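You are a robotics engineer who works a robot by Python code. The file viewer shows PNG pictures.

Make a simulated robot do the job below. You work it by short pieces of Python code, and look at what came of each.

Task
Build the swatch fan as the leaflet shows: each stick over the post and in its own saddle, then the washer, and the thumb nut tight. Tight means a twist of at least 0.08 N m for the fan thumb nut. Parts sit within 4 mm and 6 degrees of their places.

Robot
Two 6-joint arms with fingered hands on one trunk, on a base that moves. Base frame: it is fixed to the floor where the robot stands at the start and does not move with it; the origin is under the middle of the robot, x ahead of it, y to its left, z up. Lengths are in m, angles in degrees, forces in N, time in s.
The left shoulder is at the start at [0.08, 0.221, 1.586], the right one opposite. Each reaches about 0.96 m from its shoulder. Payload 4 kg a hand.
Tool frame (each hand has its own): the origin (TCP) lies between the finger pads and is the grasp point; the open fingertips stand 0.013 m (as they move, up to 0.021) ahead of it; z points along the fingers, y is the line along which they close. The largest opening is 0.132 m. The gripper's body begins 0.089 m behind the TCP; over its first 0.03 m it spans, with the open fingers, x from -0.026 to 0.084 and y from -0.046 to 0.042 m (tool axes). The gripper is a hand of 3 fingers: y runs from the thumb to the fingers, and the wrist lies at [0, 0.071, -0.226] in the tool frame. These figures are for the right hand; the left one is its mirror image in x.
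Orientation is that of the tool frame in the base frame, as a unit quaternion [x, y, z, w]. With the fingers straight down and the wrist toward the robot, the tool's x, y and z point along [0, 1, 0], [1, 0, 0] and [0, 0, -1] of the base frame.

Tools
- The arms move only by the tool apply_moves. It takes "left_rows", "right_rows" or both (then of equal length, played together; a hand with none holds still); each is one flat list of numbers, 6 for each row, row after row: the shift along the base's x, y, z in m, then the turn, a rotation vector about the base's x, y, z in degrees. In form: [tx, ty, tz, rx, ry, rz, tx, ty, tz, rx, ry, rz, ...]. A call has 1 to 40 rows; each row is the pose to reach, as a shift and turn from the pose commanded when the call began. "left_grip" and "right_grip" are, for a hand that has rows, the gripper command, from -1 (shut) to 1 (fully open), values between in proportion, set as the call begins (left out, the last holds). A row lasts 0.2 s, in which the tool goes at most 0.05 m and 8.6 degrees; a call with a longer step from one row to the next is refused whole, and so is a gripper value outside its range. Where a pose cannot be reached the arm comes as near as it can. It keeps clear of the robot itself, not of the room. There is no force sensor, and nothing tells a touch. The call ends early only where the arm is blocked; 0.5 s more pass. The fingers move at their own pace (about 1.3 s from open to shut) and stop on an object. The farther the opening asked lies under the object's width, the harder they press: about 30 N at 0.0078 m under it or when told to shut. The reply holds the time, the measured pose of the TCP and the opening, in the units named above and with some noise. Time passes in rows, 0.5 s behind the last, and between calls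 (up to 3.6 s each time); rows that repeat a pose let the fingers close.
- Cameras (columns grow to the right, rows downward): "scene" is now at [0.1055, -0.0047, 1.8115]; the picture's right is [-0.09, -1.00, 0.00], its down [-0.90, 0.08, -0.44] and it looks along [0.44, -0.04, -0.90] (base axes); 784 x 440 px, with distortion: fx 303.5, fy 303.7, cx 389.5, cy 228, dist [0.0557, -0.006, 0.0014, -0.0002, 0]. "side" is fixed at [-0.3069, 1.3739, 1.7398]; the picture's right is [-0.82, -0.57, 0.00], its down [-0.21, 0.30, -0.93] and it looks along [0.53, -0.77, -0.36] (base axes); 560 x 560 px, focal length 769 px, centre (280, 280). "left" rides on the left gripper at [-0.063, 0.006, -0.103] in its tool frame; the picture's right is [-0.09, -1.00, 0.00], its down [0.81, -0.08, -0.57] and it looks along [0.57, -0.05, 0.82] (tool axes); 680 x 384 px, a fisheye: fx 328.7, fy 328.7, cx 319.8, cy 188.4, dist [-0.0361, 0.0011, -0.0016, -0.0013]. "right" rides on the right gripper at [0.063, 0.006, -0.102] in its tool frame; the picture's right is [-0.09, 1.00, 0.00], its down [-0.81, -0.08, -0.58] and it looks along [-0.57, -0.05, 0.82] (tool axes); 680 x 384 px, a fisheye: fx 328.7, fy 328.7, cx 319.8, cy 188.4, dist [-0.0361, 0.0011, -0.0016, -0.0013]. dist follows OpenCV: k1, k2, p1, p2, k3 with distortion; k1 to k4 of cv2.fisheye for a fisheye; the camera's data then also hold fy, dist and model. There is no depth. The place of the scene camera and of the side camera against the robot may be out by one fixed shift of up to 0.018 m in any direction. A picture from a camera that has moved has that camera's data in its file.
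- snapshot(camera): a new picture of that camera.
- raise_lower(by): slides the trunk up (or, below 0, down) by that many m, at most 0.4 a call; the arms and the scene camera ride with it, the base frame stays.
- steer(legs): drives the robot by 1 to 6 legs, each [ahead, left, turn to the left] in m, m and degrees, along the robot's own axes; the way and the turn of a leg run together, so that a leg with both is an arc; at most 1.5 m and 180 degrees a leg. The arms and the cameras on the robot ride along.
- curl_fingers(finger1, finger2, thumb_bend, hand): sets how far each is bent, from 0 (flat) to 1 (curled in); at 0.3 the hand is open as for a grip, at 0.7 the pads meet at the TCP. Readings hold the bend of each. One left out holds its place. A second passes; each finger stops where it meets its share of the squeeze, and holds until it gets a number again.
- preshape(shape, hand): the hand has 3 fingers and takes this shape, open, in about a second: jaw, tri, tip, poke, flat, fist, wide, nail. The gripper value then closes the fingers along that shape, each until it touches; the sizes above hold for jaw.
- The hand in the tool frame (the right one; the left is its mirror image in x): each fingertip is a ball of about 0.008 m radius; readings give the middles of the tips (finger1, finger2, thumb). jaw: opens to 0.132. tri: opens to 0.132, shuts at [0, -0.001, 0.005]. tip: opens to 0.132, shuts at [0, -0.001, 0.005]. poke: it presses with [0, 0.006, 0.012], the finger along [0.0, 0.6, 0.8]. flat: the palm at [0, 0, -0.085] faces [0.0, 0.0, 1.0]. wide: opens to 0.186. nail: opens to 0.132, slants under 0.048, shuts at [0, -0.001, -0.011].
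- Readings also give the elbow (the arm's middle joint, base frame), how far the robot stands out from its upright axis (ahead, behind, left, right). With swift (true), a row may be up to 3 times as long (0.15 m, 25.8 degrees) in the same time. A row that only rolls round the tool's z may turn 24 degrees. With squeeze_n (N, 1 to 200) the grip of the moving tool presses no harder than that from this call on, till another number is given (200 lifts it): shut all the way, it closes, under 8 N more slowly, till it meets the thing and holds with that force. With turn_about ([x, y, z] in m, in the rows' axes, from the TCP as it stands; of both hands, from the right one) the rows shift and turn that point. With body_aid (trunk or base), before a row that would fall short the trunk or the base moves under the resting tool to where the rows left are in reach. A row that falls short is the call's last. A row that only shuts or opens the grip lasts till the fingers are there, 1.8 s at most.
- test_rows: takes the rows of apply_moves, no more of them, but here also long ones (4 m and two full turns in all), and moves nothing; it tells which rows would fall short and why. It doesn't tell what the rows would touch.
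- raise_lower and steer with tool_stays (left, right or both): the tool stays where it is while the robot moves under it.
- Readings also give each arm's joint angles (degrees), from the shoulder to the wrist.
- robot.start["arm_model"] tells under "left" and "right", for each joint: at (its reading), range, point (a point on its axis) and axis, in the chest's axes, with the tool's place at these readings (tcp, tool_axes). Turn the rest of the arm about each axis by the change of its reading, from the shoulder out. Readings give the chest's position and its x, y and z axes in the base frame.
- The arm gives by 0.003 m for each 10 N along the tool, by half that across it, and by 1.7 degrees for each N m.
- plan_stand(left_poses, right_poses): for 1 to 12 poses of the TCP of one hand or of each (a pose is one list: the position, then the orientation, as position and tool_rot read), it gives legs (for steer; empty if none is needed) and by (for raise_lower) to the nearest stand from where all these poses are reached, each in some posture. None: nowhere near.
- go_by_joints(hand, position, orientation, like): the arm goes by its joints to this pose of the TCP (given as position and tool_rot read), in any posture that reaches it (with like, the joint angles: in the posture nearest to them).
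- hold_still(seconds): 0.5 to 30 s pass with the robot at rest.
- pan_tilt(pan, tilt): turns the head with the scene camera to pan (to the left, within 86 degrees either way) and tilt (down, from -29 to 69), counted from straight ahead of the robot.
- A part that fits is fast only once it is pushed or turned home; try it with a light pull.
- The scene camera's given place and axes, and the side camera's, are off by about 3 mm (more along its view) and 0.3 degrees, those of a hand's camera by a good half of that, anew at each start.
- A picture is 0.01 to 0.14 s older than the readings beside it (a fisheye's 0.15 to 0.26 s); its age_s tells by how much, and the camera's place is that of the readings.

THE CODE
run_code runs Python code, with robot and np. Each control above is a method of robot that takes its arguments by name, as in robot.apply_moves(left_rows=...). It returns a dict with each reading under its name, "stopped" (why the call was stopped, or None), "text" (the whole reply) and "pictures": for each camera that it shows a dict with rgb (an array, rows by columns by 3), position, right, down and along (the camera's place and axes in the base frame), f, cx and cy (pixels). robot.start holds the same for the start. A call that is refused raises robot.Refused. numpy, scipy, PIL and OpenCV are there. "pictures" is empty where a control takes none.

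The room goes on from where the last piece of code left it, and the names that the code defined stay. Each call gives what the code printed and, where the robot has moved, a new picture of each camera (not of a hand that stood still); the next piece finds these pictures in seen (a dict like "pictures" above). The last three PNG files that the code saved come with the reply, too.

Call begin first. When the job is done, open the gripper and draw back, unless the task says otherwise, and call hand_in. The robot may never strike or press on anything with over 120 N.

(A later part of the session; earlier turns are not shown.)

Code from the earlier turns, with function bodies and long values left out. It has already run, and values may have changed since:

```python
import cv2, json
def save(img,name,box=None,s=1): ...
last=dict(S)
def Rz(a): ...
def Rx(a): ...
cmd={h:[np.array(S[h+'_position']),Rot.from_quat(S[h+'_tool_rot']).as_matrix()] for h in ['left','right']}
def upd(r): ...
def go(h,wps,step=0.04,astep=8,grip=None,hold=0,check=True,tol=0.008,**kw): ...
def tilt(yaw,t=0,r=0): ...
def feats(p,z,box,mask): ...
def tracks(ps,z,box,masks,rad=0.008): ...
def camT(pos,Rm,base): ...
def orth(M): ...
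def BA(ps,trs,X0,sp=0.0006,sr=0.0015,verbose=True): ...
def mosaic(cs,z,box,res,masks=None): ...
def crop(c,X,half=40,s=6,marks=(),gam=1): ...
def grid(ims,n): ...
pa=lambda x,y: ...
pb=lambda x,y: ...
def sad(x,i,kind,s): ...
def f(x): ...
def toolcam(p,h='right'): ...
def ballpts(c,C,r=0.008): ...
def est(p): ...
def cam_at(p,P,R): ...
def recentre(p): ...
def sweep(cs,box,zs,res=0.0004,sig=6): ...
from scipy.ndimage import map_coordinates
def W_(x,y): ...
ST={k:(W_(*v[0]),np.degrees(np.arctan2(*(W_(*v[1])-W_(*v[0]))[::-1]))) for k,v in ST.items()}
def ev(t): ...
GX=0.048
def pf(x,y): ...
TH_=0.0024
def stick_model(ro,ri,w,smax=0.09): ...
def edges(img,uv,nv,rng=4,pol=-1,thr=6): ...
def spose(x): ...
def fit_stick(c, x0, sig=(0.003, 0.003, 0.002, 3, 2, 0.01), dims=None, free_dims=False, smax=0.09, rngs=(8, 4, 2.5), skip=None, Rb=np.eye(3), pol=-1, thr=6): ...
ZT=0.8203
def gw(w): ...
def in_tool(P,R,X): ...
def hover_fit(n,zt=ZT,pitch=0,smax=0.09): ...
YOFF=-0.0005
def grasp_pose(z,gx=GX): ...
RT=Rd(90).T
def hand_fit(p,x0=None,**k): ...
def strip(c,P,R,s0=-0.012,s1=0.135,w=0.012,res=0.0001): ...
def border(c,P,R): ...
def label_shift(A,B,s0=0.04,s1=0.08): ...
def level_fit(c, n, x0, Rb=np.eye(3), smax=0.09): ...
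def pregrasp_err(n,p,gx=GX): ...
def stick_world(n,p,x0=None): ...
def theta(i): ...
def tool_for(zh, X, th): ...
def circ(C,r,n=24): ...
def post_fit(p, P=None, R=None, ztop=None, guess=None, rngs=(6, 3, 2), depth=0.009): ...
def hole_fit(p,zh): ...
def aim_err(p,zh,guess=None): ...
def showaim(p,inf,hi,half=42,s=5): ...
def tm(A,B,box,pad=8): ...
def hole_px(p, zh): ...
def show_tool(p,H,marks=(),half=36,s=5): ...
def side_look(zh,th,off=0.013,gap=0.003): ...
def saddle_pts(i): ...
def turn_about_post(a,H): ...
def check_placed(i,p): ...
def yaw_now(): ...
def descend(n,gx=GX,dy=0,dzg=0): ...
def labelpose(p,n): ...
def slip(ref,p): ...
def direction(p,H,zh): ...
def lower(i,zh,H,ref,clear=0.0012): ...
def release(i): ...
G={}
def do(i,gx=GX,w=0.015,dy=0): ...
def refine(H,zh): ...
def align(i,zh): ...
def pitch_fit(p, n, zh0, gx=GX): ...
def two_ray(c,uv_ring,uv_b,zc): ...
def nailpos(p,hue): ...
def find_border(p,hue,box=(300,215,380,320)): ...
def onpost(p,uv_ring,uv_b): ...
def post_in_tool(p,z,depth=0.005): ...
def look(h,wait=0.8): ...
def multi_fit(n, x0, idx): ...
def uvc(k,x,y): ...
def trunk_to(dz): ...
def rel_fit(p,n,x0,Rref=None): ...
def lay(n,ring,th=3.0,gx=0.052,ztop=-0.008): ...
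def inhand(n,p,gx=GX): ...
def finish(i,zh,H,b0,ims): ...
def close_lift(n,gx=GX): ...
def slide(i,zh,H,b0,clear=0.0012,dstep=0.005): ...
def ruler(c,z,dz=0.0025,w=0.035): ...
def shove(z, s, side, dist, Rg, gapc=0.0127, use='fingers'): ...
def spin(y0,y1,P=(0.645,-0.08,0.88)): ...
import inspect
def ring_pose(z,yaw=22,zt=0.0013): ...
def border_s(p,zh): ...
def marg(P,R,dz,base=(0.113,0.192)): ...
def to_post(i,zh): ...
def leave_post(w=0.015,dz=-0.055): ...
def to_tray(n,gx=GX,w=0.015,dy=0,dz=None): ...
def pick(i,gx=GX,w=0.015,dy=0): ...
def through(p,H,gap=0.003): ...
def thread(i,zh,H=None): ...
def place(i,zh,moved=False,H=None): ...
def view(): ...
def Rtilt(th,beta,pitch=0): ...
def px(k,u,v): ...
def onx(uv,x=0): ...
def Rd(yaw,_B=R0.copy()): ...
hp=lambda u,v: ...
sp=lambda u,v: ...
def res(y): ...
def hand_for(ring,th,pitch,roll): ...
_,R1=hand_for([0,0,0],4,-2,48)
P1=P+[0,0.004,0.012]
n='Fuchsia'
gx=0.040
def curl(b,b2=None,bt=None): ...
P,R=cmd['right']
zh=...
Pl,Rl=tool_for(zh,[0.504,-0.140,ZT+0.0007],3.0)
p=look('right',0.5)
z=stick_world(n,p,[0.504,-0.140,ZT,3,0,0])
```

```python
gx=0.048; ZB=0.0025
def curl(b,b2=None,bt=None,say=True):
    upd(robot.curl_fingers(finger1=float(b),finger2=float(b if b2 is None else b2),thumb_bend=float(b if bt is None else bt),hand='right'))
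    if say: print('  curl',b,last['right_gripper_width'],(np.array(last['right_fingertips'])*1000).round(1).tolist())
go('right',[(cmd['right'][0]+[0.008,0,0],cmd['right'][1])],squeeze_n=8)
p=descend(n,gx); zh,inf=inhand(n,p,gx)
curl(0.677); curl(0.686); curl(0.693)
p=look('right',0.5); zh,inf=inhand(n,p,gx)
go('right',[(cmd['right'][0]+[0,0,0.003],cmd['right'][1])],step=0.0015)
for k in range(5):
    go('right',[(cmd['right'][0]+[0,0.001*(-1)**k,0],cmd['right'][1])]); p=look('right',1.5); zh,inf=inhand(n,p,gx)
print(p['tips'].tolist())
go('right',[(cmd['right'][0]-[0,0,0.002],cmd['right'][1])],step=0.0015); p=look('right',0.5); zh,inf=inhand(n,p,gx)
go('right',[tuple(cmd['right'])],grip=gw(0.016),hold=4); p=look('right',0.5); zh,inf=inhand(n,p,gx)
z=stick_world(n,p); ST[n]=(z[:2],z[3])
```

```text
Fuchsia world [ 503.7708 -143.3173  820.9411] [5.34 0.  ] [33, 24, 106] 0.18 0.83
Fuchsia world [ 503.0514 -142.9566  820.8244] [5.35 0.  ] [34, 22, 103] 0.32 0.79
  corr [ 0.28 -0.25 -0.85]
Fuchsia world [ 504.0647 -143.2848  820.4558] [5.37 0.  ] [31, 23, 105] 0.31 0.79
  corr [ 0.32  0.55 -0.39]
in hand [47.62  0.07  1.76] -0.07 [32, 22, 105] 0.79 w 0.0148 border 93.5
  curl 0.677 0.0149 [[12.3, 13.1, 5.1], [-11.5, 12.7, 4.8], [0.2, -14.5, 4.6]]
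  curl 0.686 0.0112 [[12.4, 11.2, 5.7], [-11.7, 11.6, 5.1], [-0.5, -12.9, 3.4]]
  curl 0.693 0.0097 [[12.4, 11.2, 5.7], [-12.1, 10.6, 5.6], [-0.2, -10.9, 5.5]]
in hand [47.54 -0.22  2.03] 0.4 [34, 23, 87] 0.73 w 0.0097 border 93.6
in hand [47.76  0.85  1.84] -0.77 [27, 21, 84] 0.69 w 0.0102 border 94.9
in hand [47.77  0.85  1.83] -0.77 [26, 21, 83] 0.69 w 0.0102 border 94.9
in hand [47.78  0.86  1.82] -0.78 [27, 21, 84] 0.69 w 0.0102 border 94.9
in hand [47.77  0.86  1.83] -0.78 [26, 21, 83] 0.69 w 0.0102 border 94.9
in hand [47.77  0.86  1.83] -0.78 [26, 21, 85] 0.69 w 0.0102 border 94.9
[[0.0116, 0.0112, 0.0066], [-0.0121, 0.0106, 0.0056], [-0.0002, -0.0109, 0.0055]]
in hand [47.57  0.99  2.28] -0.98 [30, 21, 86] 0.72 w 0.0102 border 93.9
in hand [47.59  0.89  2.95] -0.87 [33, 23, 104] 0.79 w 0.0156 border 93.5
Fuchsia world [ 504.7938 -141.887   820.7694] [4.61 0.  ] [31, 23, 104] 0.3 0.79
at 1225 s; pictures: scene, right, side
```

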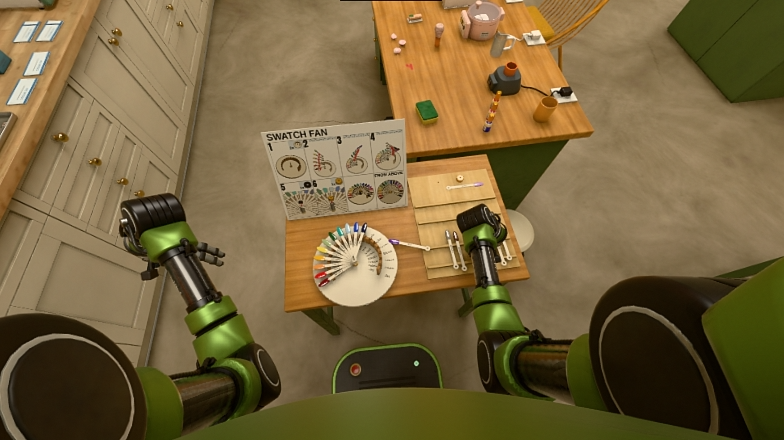

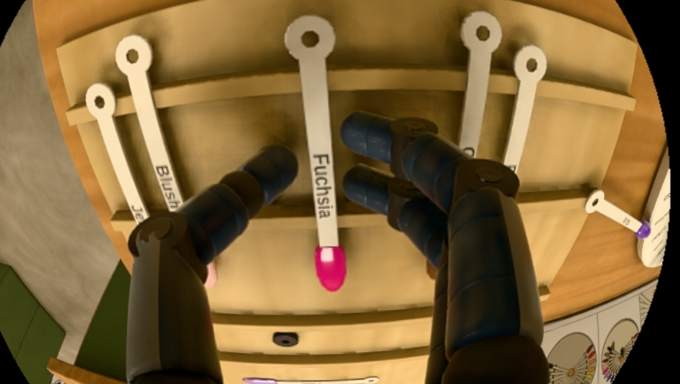

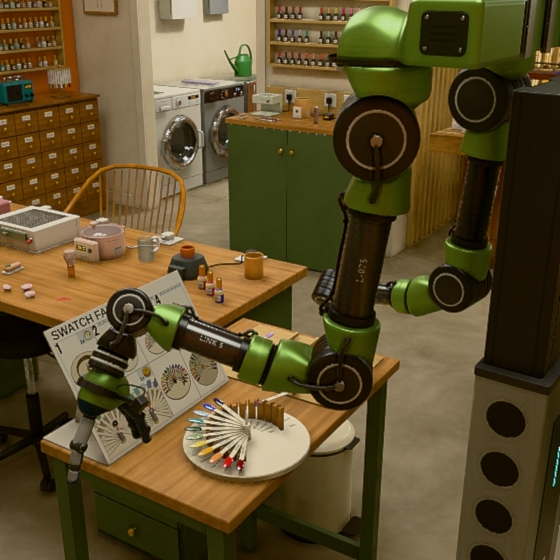

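```python
def close_lift(n,gx=GX):
    go('right',[tuple(cmd['right'])],squeeze_n=10)
    curl(0.677,say=False); curl(0.686,say=False); curl(0.693)
    go('right',[(cmd['right'][0]+[0,0,0.004],cmd['right'][1])],step=0.002)
    p=look('right',1.0); zh,inf=inhand(n,p,gx); assert last['right_gripper_width']>0.003 and inf['q']>0.4 and 0.0002<zh[2]<0.0035,'bad hold'
    go('right',[(cmd['right'][0]+[0,0,0.004],cmd['right'][1])],step=0.002)
    p=look('right',1.0); zh2,inf=inhand(n,p,gx); assert inf['q']>0.4 and abs(zh2[2]-zh[2])<0.0008,'creeps'
    go('right',[(cmd['right'][0]+[0,0,0.02],cmd['right'][1])],step=0.01)
    return zh2,p
def thread(i,zh,H=None):
    if H is None: H,ref,ims=align(i,zh)
    else: H,ref,im=refine(H,zh); ims=[im,im]
    G['ims']=ims; G['H']=H; b0=border_s(ref,zh); assert 91<b0<96.5,b0
    for k in range(4):
        Ph=cmd['right'][0].copy(); R=cmd['right'][1]; bs=[]
        for dz in (0.0038,0.0053,0.0070,0.0095):
            go('right',[(Ph-[0,0,dz],R)],step=0.0015); p=look('right',0.5); bs.append(border_s(p,zh))
            assert last['right_gripper_width']>0.003 and b0-6<bs[-1]<b0+2.2,('lost?',bs)
            if bs[-1]<b0-1.4: break
        print('  thread',b0,bs)
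        if bs[-1]>=b0-1.4: break
        assert k<3,'not threaded'
        go('right',[(Ph,R)],step=0.002); H,ref,ims[1]=refine(H,zh); b0=border_s(ref,zh); assert b0>91,'pitched'
    ims.append(show_tool(p,H,half=21,s=10)); return H,b0,ims
src=inspect.getsource(slide).replace("zf=Z0+0.0024*i+0.0123+clear;","zf=Z0+0.0024*i+max(0.0123,max(t[2] for t in last['right_fingertips'][:2])+0.0072)+clear;").replace("b=border_s(p,zh)\n","b=border_s(p,zh); assert last['right_gripper_width']>0.003 and b<b0+2.5,('lost?',b,log)\n",1)
SLIDE_SRC=src; exec(src); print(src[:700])
n='Iris'; gx=0.048; P,R=cmd['right']
go('right',[(P+[0,0,0.03],R)],step=0.008); go('right',[([0.58,0.0,0.86],Rd(125))],grip=gw(0.015)); trunk_to(-0.065)
Pg=np.r_[ST[n][0],ZT+0.0006]+gx*ev(ST[n][1]); Rg=Rd(ST[n][1]+90)
go('right',[([*Pg[:2],0.86],Rg),(Pg+[0,0,0.022],Rg)])
p=descend(n,gx); zh,inf=inhand(n,p,gx); b=border_s(p,zh); save(p['rgb'],'a.png',(200,0,480,330),2.2)
assert 0.0007<zh[2]<0.0019 and abs(b-94.2)<1.3,'check the height'
zh,pl=close_lift(n,gx); G['zh']=zh
```

```text
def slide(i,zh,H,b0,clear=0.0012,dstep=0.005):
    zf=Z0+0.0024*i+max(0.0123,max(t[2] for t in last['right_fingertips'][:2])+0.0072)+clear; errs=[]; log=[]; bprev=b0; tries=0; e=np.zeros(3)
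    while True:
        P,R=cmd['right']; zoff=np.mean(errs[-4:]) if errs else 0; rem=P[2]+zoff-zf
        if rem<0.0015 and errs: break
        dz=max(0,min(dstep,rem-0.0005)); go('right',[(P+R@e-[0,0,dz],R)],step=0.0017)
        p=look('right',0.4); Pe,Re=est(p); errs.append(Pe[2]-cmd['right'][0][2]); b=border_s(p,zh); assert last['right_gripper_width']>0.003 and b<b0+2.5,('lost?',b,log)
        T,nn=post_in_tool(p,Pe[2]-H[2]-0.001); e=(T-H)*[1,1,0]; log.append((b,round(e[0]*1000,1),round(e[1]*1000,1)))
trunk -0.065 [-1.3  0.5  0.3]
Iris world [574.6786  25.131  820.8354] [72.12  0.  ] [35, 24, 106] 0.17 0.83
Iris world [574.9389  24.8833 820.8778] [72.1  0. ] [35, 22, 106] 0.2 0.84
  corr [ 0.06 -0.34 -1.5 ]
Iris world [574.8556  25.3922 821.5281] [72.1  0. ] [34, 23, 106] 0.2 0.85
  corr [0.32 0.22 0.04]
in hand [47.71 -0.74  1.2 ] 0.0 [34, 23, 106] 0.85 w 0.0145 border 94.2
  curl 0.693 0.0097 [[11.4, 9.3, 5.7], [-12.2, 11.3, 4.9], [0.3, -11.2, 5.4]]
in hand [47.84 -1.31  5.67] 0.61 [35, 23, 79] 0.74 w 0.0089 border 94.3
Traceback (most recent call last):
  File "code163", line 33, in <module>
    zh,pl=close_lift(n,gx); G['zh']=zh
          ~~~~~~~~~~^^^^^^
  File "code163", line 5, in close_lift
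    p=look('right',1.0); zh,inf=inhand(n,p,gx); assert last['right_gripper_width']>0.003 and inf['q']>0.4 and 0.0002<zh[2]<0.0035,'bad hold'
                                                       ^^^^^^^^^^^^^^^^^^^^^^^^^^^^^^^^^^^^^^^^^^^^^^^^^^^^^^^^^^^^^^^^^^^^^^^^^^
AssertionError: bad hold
at 1240 s; pictures: scene, right, left, side, a.png
```

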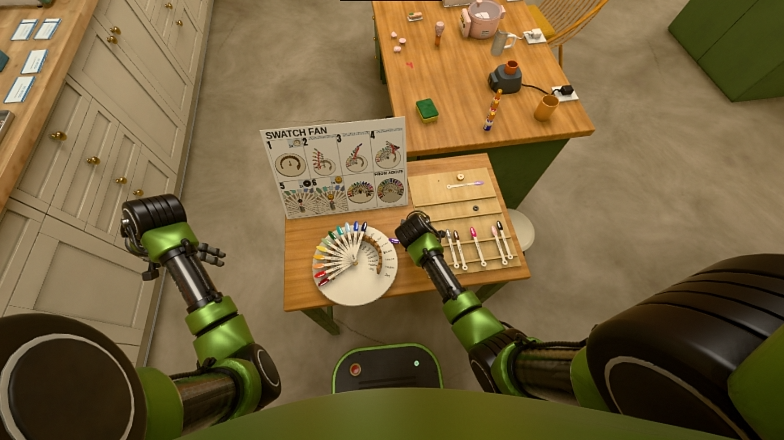

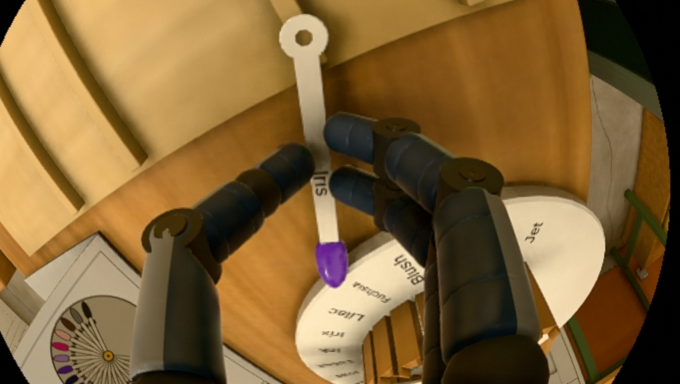

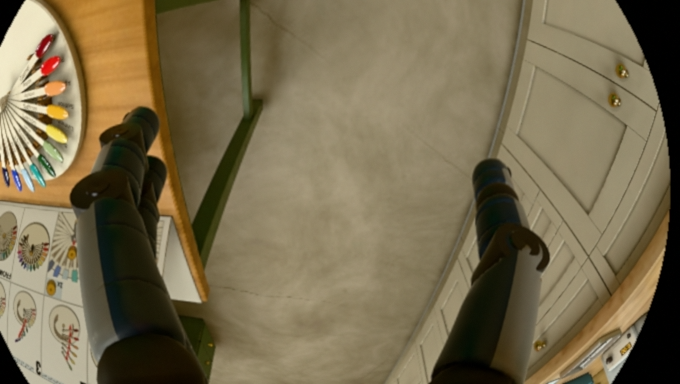

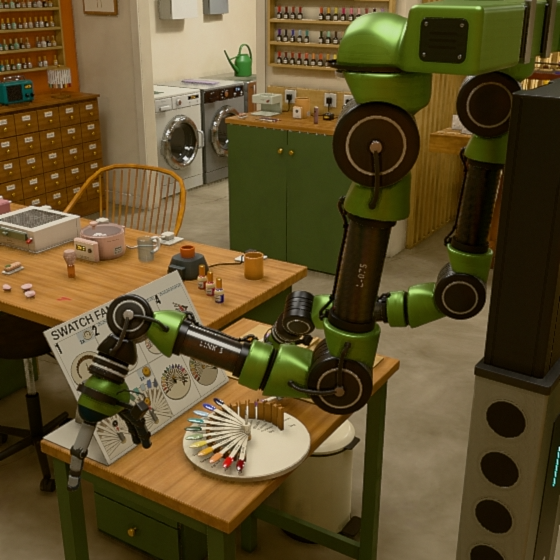

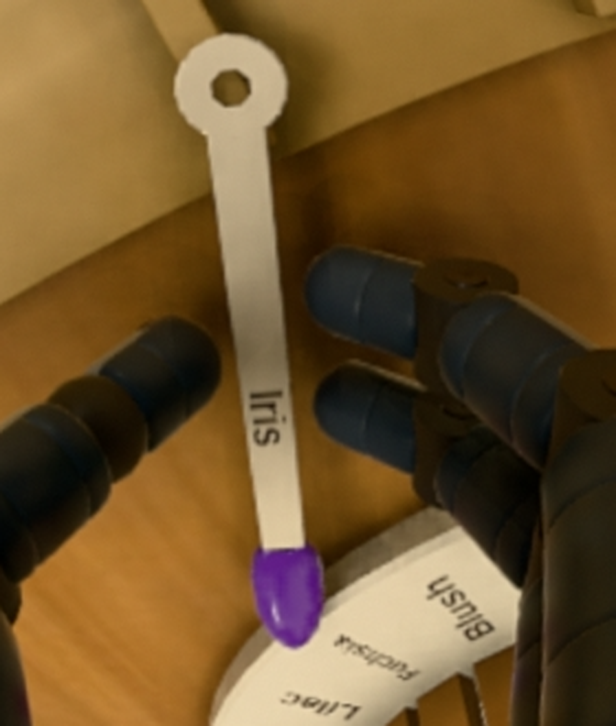

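```python
print(last['right_fingertips'])
go('right',[tuple(cmd['right'])],grip=gw(0.015),hold=4,squeeze_n=7)
ZB=0.0023
for k in range(4):
    p=look('right',0.6); z=stick_world(n,p); Pg,Rg=grasp_pose(z,gx); d=Pg-cmd['right'][0]; print('  corr',(d*1000).round(2))
    if k>0 and abs(d[2])<0.0004 and np.linalg.norm(d[:2])<0.0008: break
    go('right',[(Pg,Rg)],step=0.002)
ST[n]=(z[:2],z[3]); zh,inf=inhand(n,p,gx); ims=[p['rgb'][100:230,250:400]]
for b in (0.677,0.686,0.693,0.70):
    curl(b); p=look('right',0.5); zh,inf=inhand(n,p,gx); ims.append(p['rgb'][100:230,250:400])
go('right',[(cmd['right'][0]+[0,0,0.003],cmd['right'][1])],step=0.0015); p=look('right',1); zh,inf=inhand(n,p,gx); print(p['tips'].tolist()); ims.append(p['rgb'][100:230,250:400])
save(grid(ims,3),'a.png',None,2.8)
```

```text
[[0.0119, 0.0106, 0.0049], [-0.0127, 0.0098, 0.0048], [-0.0005, -0.0111, 0.0036]]
Iris world [575.4102  24.9706 821.0535] [72.65  0.  ] [35, 23, 105] 0.2 0.84
  corr [ 0.32  0.02 -4.2 ]
Iris world [575.8128  24.4684 821.2247] [72.65  0.  ] [35, 23, 106] 0.2 0.82
  corr [-0.03 -0.36  0.33]
in hand [48.35 -0.62  0.77] 0.05 [35, 23, 106] 0.82 w 0.014 border 94.1
  curl 0.677 0.0147 [[11.5, 13.5, 4.4], [-11.7, 12.7, 5.6], [-0.4, -14.0, 3.8]]
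in hand [47.94 -0.55  0.95] -0.01 [35, 23, 106] 0.84 w 0.0147 border 94.1
  curl 0.686 0.012 [[11.8, 12.5, 5.2], [-11.2, 12.5, 5.6], [-0.2, -12.8, 4.0]]
in hand [47.94 -0.25  1.16] -0.21 [35, 21, 95] 0.83 w 0.012 border 94.1
  curl 0.693 0.0096 [[12.1, 10.5, 5.7], [-12.2, 10.7, 4.9], [-1.0, -10.2, 4.9]]
in hand [47.92 -0.88  1.51] 0.05 [35, 23, 87] 0.74 w 0.0096 border 94.0
  curl 0.7 0.0082 [[12.1, 10.5, 5.7], [-11.7, 9.0, 5.7], [0.0, -9.8, 3.8]]
in hand [47.94  0.23  1.37] -0.8 [34, 22, 79] 0.61 w 0.0083 border 94.0
in hand [46.48 -2.26  7.09] -0.52 [20, 17, 46] 0.23 w 0.0064 border 86.4
[[0.0123, 0.0093, 0.006], [-0.0125, 0.0092, 0.005], [0.0002, -0.0096, 0.0041]]
at 1252 s; pictures: scene, side, a.png
```

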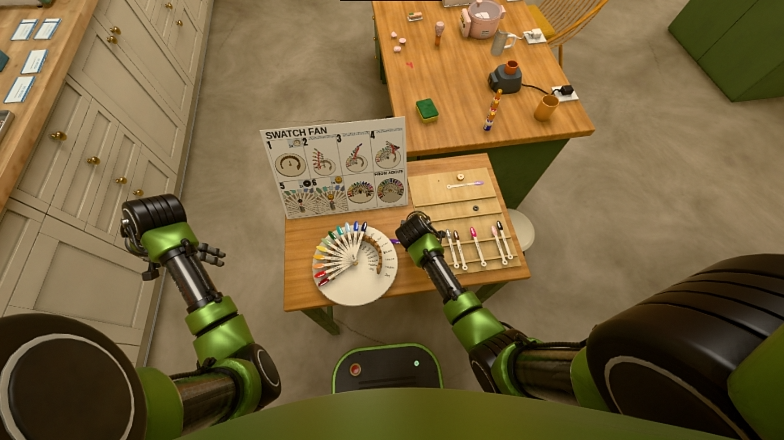

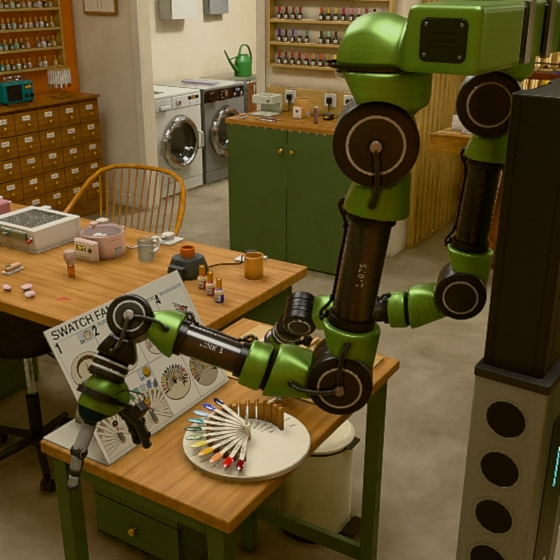

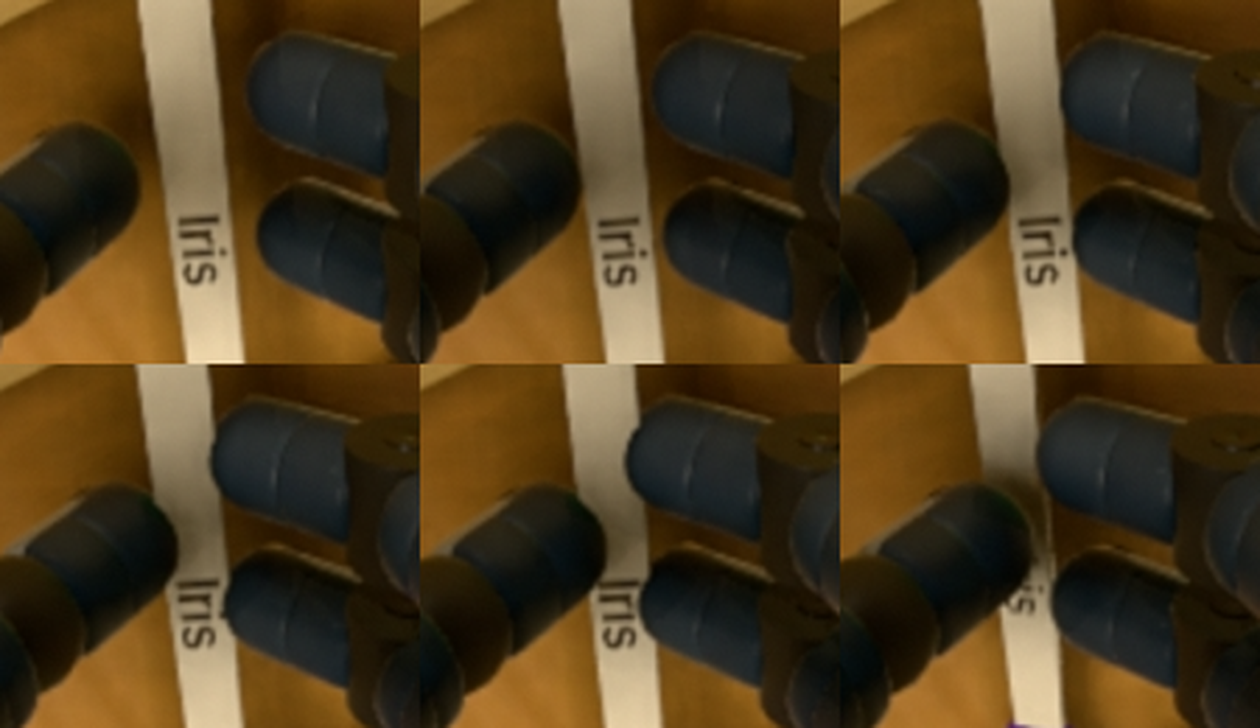

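```python
go('right',[tuple(cmd['right'])],grip=gw(0.02),hold=4); go('right',[(cmd['right'][0]+[0,0,0.02],cmd['right'][1])],step=0.006)
p=look('right'); save(p['rgb'],'a.png',(200,0,480,330),2.6)
```

```text
at 1256 s; pictures: scene, right, side, a.png
```

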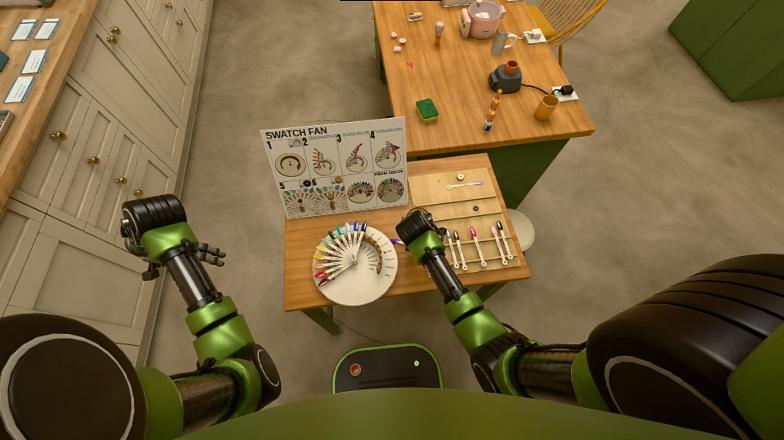

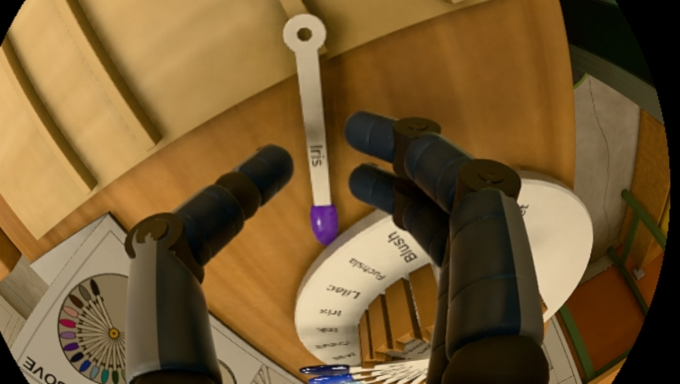

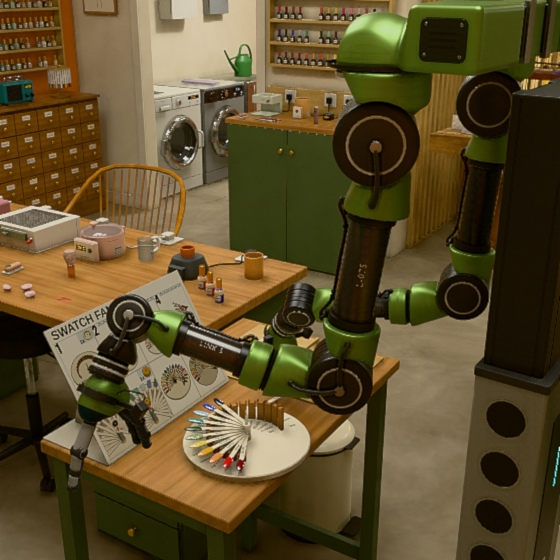

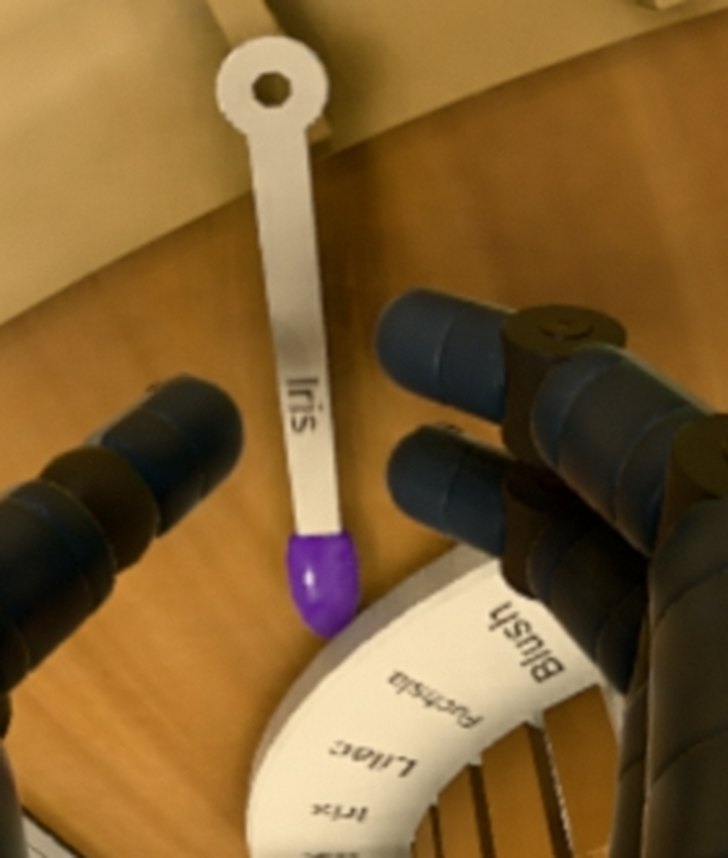

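```python
z=stick_world(n,p,[*ST[n][0],0.8214,ST[n][1],6.2,0]); zI=z.copy()
go('right',[(cmd['right'][0]+[0,0,0.025],cmd['right'][1])],step=0.01)
upd(robot.preshape(shape='nail',hand='right'))
go('right',[tuple(cmd['right'])],grip=gw(0.022),hold=7); p=look('right'); print(last['right_gripper_width'],last['right_fingertips'])
trunk_to(-0.08)
def nail_pose(z,gx=0.048,zt=-0.0072):
    P,R=spose(z); Rt=R@Rd(90); return P+R@[gx,0,0]-Rt@[0,YOFF,zt],Rt
Pg,Rg=nail_pose(zI); go('right',[(Pg+[0,0,0.02],Rg)],step=0.008,astep=4); p=look('right'); save(p['rgb'],'a.png',None,1.7); print(Pg,YOFF)
```

```text
Iris world [576.8514  26.0465 821.0802] [71.8  6.2] [35, 22, 106] 0.15 0.93
0.022 [[0.0119, 0.0188, -0.0107], [-0.0118, 0.0189, -0.011], [0.0005, -0.0194, -0.0126]]
trunk -0.08 [ 0.4 -0.  -1. ]
[0.591  0.0708 0.8087] -0.0005
at 1267 s; pictures: scene, right, left, side, a.png
```

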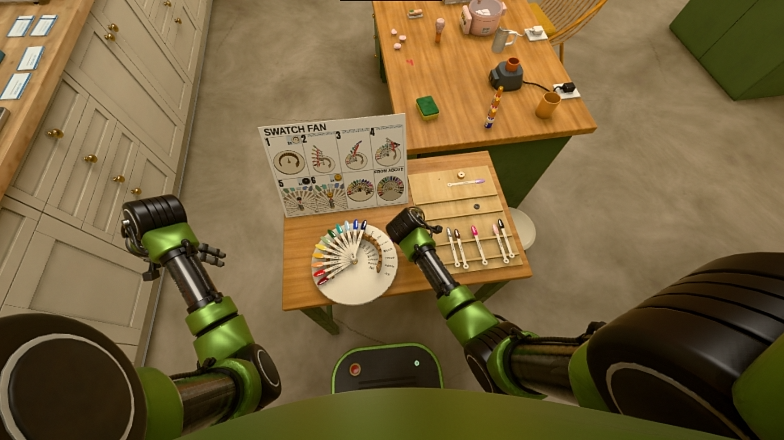

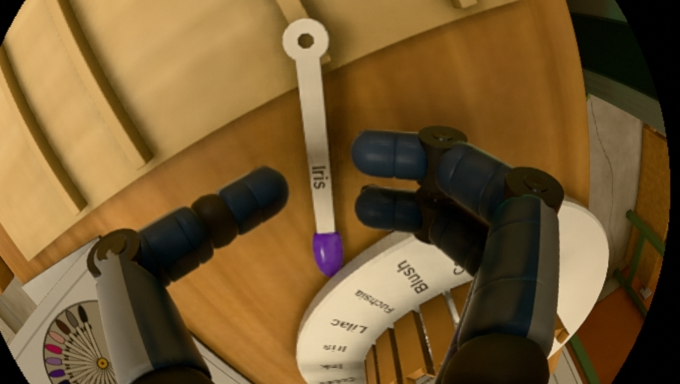

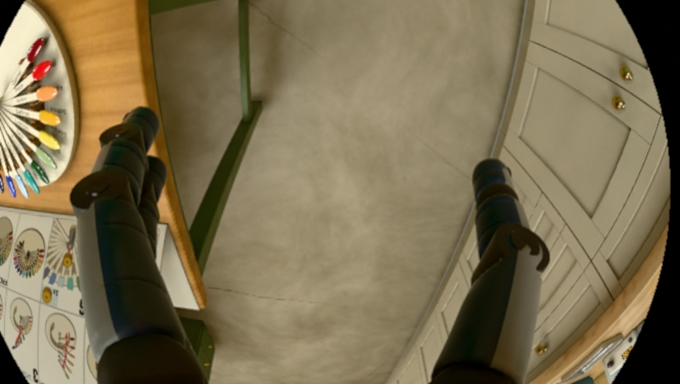

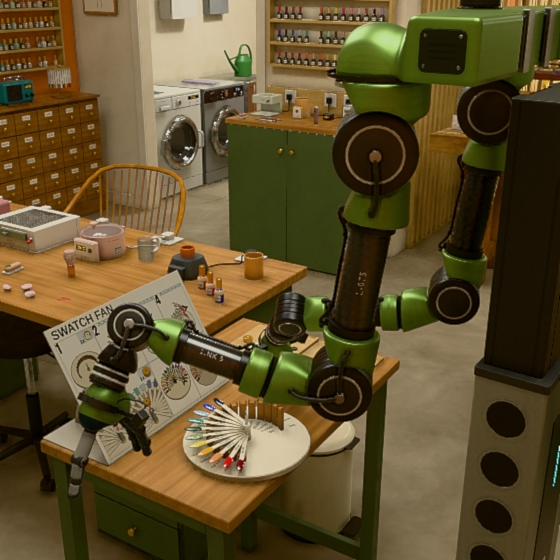

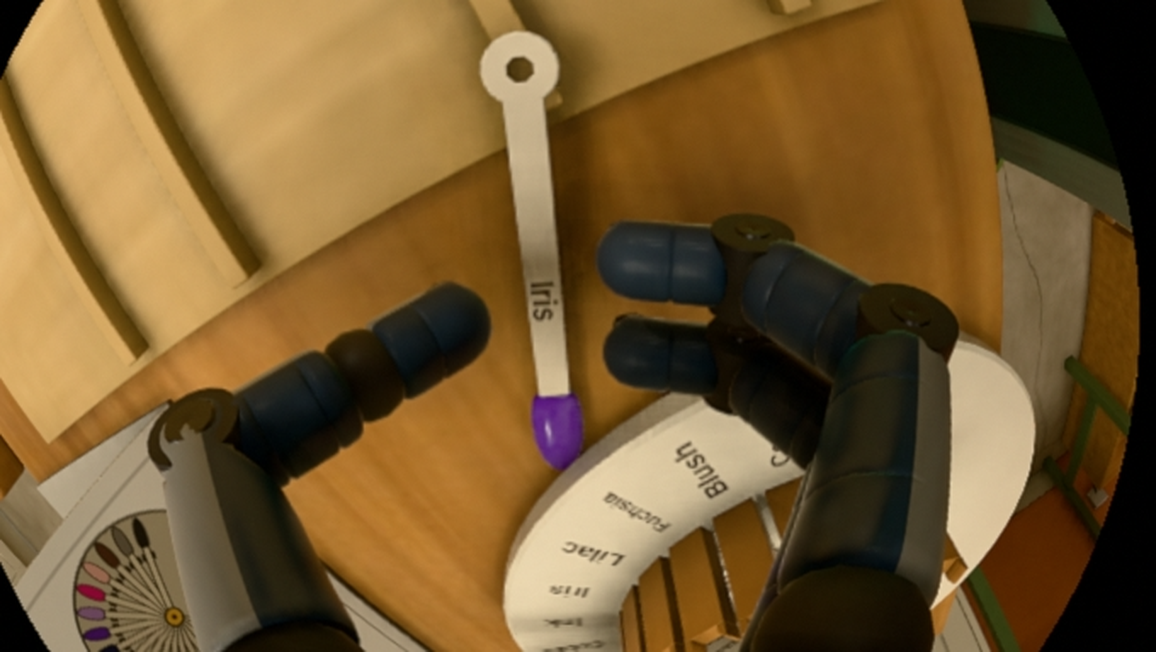

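```python
def nail_descend(n,z,gx=0.048,zt=-0.0072):
    Pg,Rg=nail_pose(z,gx,zt); go('right',[(Pg+[0,0,0.010],Rg),(Pg+[0,0,0.002],Rg)],step=0.004)
    for k in range(4):
        p=look('right',0.6); z=stick_world(n,p,z[:6]); Pg,Rg=nail_pose(z,gx,zt); d=Pg-cmd['right'][0]; print('  corr',(d*1000).round(2))
        if k>0 and abs(d[2])<0.0005 and np.linalg.norm(d[:2])<0.0008: break
        assert np.linalg.norm(d)<0.005
        go('right',[(Pg,Rg)])
    return p,z
def nail_inhand(p,gx=0.048,ztop=-0.008):
    z,inf=fit_stick(toolcam(p),[gx,-0.0005,ztop,0,0,0],sig=(.003,.003,1e-6,3,1e-3,1e-3),Rb=RT,skip=(gx-0.018,gx+0.022)); print('in nails',(z[:3]*1000).round(2),round(z[3],2),inf['n'],'w',last['right_gripper_width'],'border',border_s(p,z)); return z,inf
p,z=nail_descend(n,zI); q0=p
go('right',[tuple(cmd['right'])],grip=-1,squeeze_n=5,hold=10); q1=look('right',0.5); nail_inhand(q1); print(q1['tips'].tolist())
go('right',[(cmd['right'][0]+[0,0,0.004],cmd['right'][1])],step=0.002); q2=look('right',1); zh,inf=nail_inhand(q2)
save(np.hstack([q['rgb'][0:330,230:420] for q in (q0,q1,q2)]),'a.png',None,2.2)
```

```text
Iris world [577.3924  25.5713 821.0436] [71.84  6.2 ] [34, 15, 106] 0.17 0.82
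  corr [ 0.71 -0.66 -3.46]
Iris world [577.265   25.7797 820.7762] [71.91  6.2 ] [31, 16, 106] 0.15 0.82
  corr [-0.15 -0.14  0.11]
in nails [48.27 -3.33 -8.  ] 1.22 [18, 23, 14] w 0.0 border 93.1
[[0.0121, 0.0079, -0.0109], [-0.0116, 0.0077, -0.0114], [0.0007, -0.0085, -0.0114]]
in nails [48.38 -3.22 -8.  ] 0.99 [17, 19, 15] w 0.0 border 93.9
at 1276 s; pictures: scene, right, side, a.png
```

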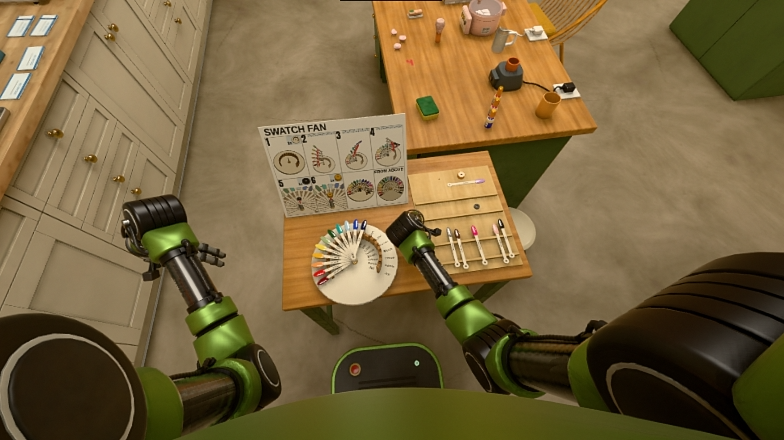

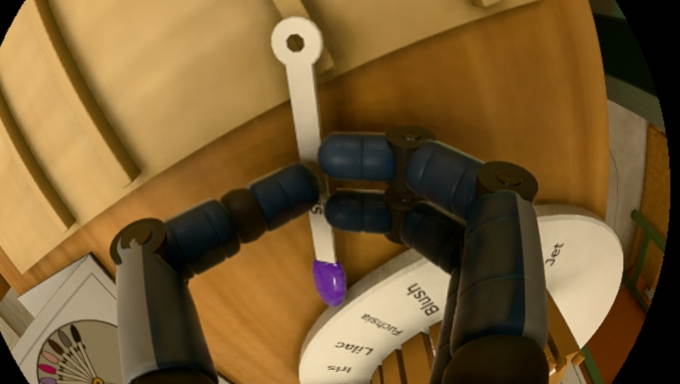

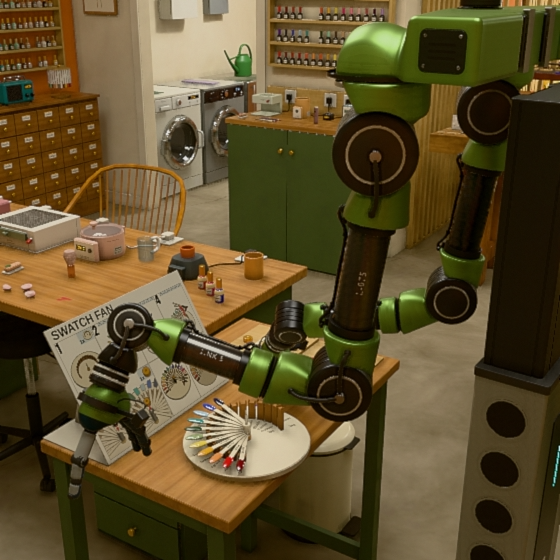

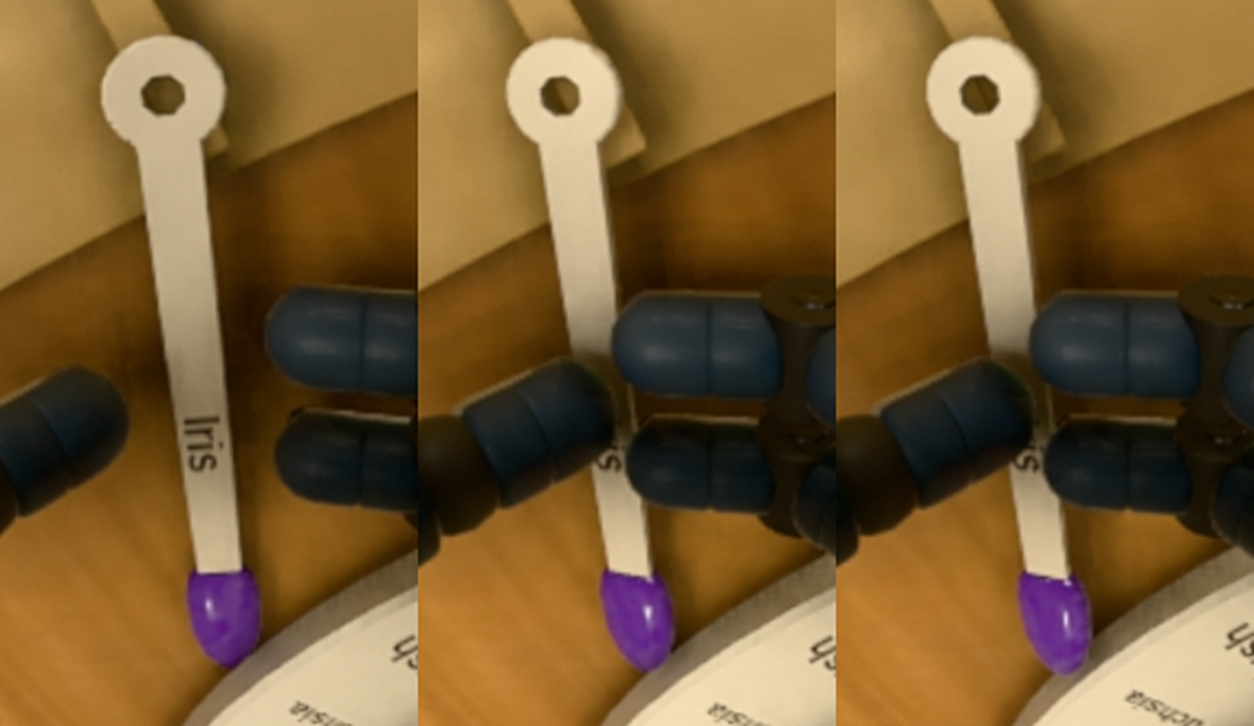

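```python
recentre(q2); P,R=cmd['right']
go('right',[(P+[-0.002,-0.006,0.010],R),([P[0]-0.005,P[1]-0.015,0.830],Rd(161))],step=0.004,astep=2)
go('right',[([0.546,-0.008,0.830],Rd(93))],step=0.008,astep=4)
p=look('right'); zh,inf=nail_inhand(p); save(p['rgb'],'b.png',(200,0,480,330),2.2)
assert inf['n'][1]>12
recentre(p); P1,R1=tool_for(zh,[0.497,-0.014,ZT+0.002],3.0); print(P1)
go('right',[(P1+[0,0,0.005],R1)],step=0.004); recentre(look('right')); go('right',[(P1,R1)],step=0.002)
q0=look('right',0.5); go('right',[tuple(cmd['right'])],grip=gw(0.024),hold=5); q1=look('right',0.5)
save(np.hstack([q['rgb'][0:330,230:420] for q in (q0,q1)]),'a.png',None,2.2)
```

```text
in nails [48.31 -2.21 -8.  ] 0.64 [9, 12, 24] w 0.0 border 94.3
Traceback (most recent call last):
  File "code168", line 5, in <module>
    assert inf['n'][1]>12
           ^^^^^^^^^^^^^^
AssertionError
at 1283 s; pictures: scene, right, side, b.png
```

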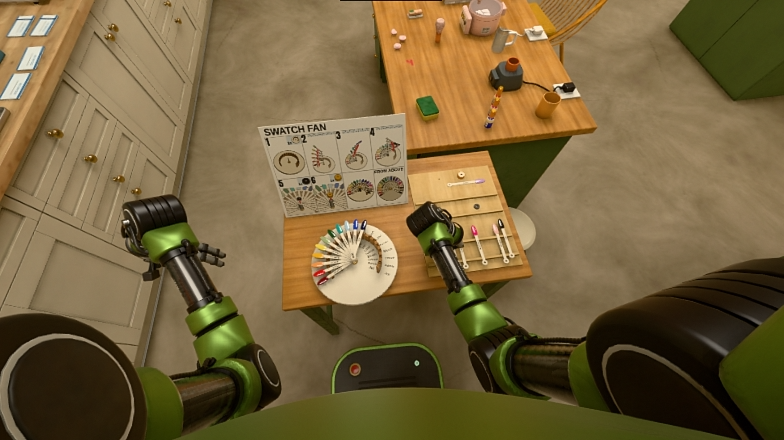

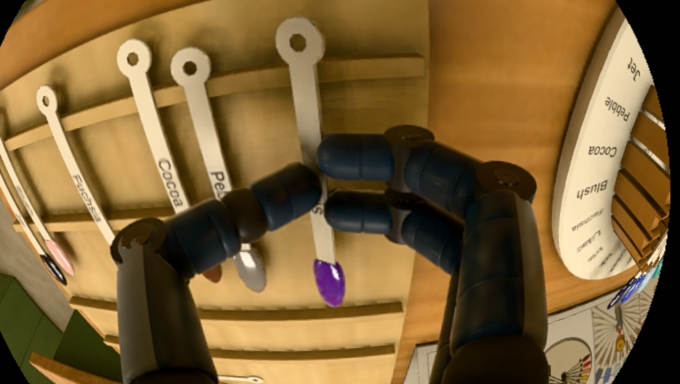

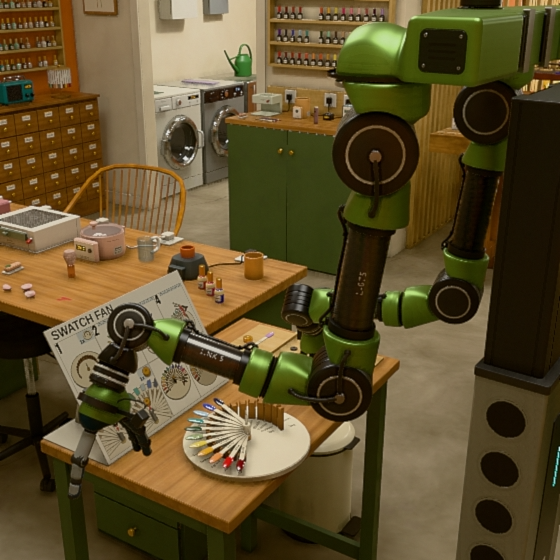

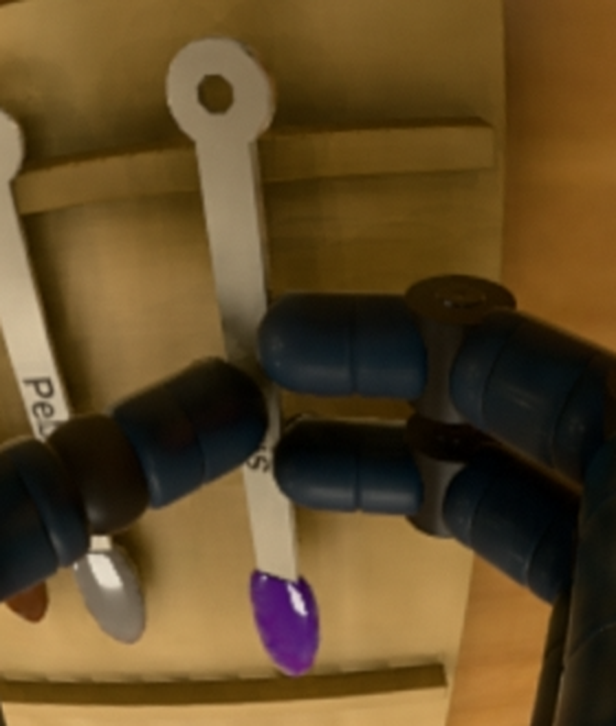

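```python
recentre(p); P1,R1=tool_for(zh,[0.497,-0.012,ZT+0.0022],3.0); print(P1)
go('right',[(P1+[0,0,0.005],R1)],step=0.004); recentre(look('right')); go('right',[(P1,R1)],step=0.002)
q0=look('right',0.5); go('right',[tuple(cmd['right'])],grip=gw(0.024),hold=5); q1=look('right',0.5)
save(np.hstack([q['rgb'][0:330,230:420] for q in (q0,q1)]),'a.png',None,2.2)
z=stick_world(n,q1,[0.497,-0.012,ZT,3,0,0]); ST[n]=(z[:2],z[3])
```

```text
[ 0.5452 -0.0078  0.8145]
Iris world [496.1222 -11.9061 822.1012] [2.91 0.  ] [24, 22, 100] 0.32 0.84
at 1289 s; pictures: scene, right, side, a.png
```

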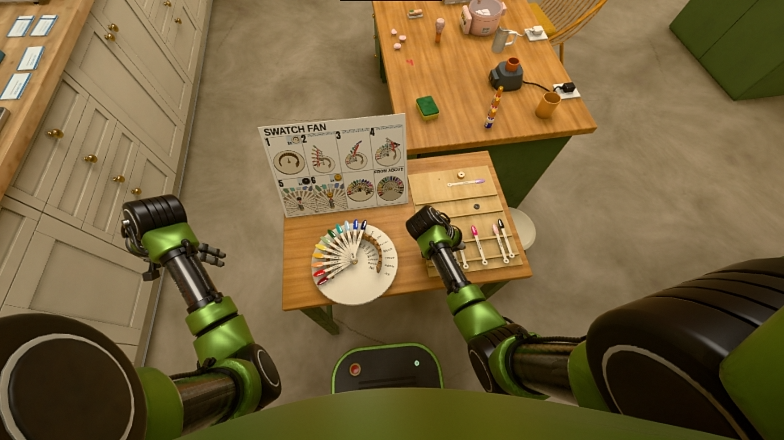

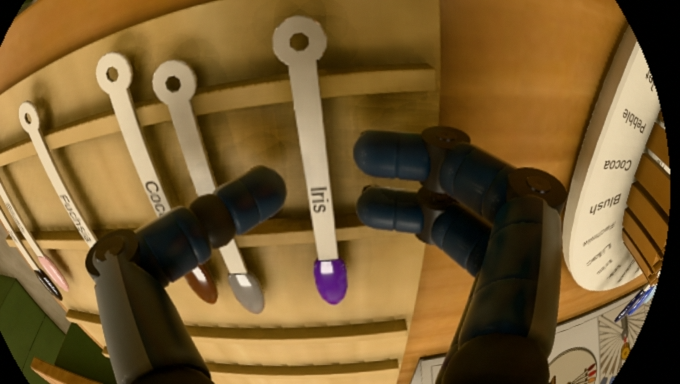

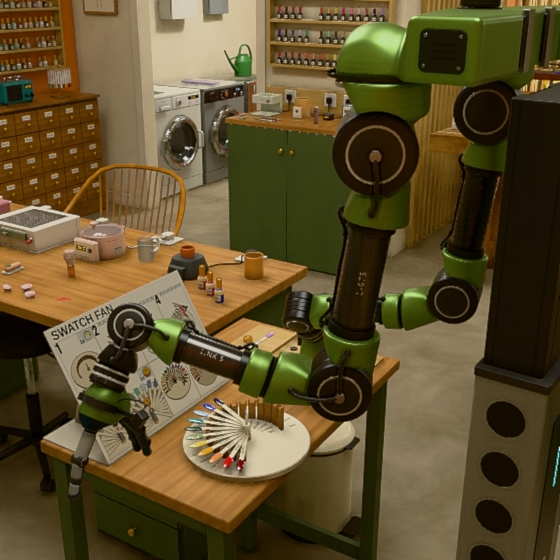

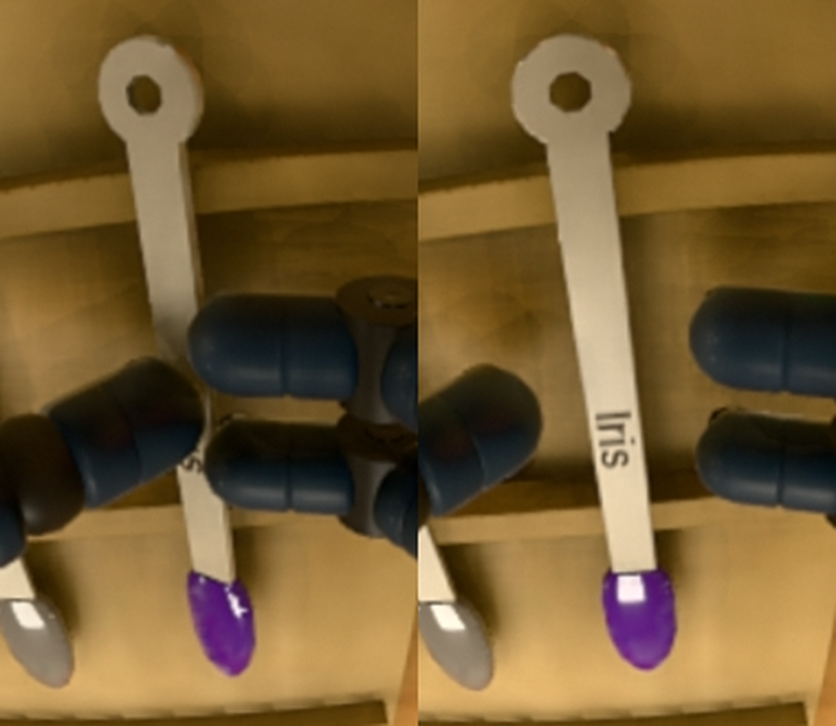

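```python
go('right',[(cmd['right'][0]+[0,0,0.05],cmd['right'][1])],step=0.008)
upd(robot.preshape(shape='tip',hand='right')); go('right',[tuple(cmd['right'])],grip=gw(0.015),hold=7); trunk_to(-0.055)
HR=3.0
def grasp_pose(z,gx=GX):
    P,R=spose(z); Rt=R@Rx(HR)@Rd(90); G_=P+R@[gx,0,-TH_/2]
    return G_-Rt@[0,YOFF,ZB],Rt
def roll_s(p,zh):
    b=border_s(p,zh)/1000; c=toolcam(p); P,R=spose(np.r_[zh[:4],0,0]); im=strip(c,P,RT@R,b-0.004,b+0.004,0.0036,0.0001).astype(np.float32)
    L=np.log(im+10); F=np.dstack([L[...,0]-L[...,1],L[...,2]-L[...,1],0.6*L[...,1]]); F=cv2.GaussianBlur(F,(0,0),1.5)
    D=np.linalg.norm(F-F[:,:10].mean(1,keepdims=True),axis=2); g=np.maximum(D[:,6:]-D[:,:-6],0); g/=g.max(1,keepdims=True)+1e-6
    t=36-np.arange(len(g))-0.5; best=(-1,0)
    for sl in np.arange(-0.7,0.701,0.01):
        u=np.arange(25,50,0.5)[None]+sl*t[:,None]; v=np.repeat(np.arange(len(g))[:,None],u.shape[1],1)
        s=map_coordinates(g,[v,u],order=1).mean(0).max()
        if s>best[0]: best=(s,sl)
    return round(float(np.degrees(np.arctan(best[1]/((0.063-zh[0]+0.094)/(0.102+zh[2]))))),1)
def trial(n,zb,gx=0.048,back=True):
    global ZB
    ZB=zb; p=descend(n,gx); zh,inf=inhand(n,p,gx); print('roll on rails',roll_s(p,zh))
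    go('right',[tuple(cmd['right'])],squeeze_n=8); curl(0.677,say=False); curl(0.686,say=False); curl(0.693)
    go('right',[(cmd['right'][0]+[0,0,0.003],cmd['right'][1])],step=0.0015)
    for k in range(2):
        p=look('right',1.0); zh,inf=inhand(n,p,gx); print('   roll',roll_s(p,zh),(p['tips'][:,2]*1000).round(1)); go('right',[(cmd['right'][0]+[0,0.001*(-1)**k,0],cmd['right'][1])])
    if back:
        go('right',[(cmd['right'][0]-[0,0,0.0025],cmd['right'][1])],step=0.0015); go('right',[tuple(cmd['right'])],grip=gw(0.015),hold=4)
    return p,zh
go('right',[([0.544,-0.009,0.845],Rd(93))],step=0.01)
p,zh=trial(n,0.0034); save(p['rgb'],'a.png',(230,0,430,330),2.4)
```

```text
trunk -0.055 [ 0.1  0.5 -1.9]
Iris world [497.2783 -11.2812 820.9839] [3.03 0.  ] [31, 24, 105] 0.23 0.86
Iris world [497.3834 -12.5173 820.3799] [3. 0.] [31, 21, 105] 0.27 0.83
  corr [-0.29  0.1  -1.88]
Iris world [495.8735 -11.8745 820.7778] [3.01 0.  ] [33, 23, 105] 0.28 0.84
  corr [-0.2  -0.08  0.25]
in hand [48.16 -0.69  2.03] 0.2 [34, 20, 106] 0.84 w 0.0145 border 93.7
roll on rails 2.7
  curl 0.693 0.0096 [[11.5, 9.9, 4.4], [-11.6, 12.1, 6.6], [-1.0, -12.2, 5.1]]
in hand [47.91 -1.23  3.13] 0.76 [33, 14, 87] 0.7 w 0.0096 border 93.0
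   roll 8.2 [4.4 6.6 5.1]
in hand [47.78 -1.26  3.31] 0.78 [32, 17, 87] 0.7 w 0.0096 border 93.6
   roll 8.8 [4.4 6.6 5.1]
at 1313 s; pictures: scene, right, left, side, a.png
```

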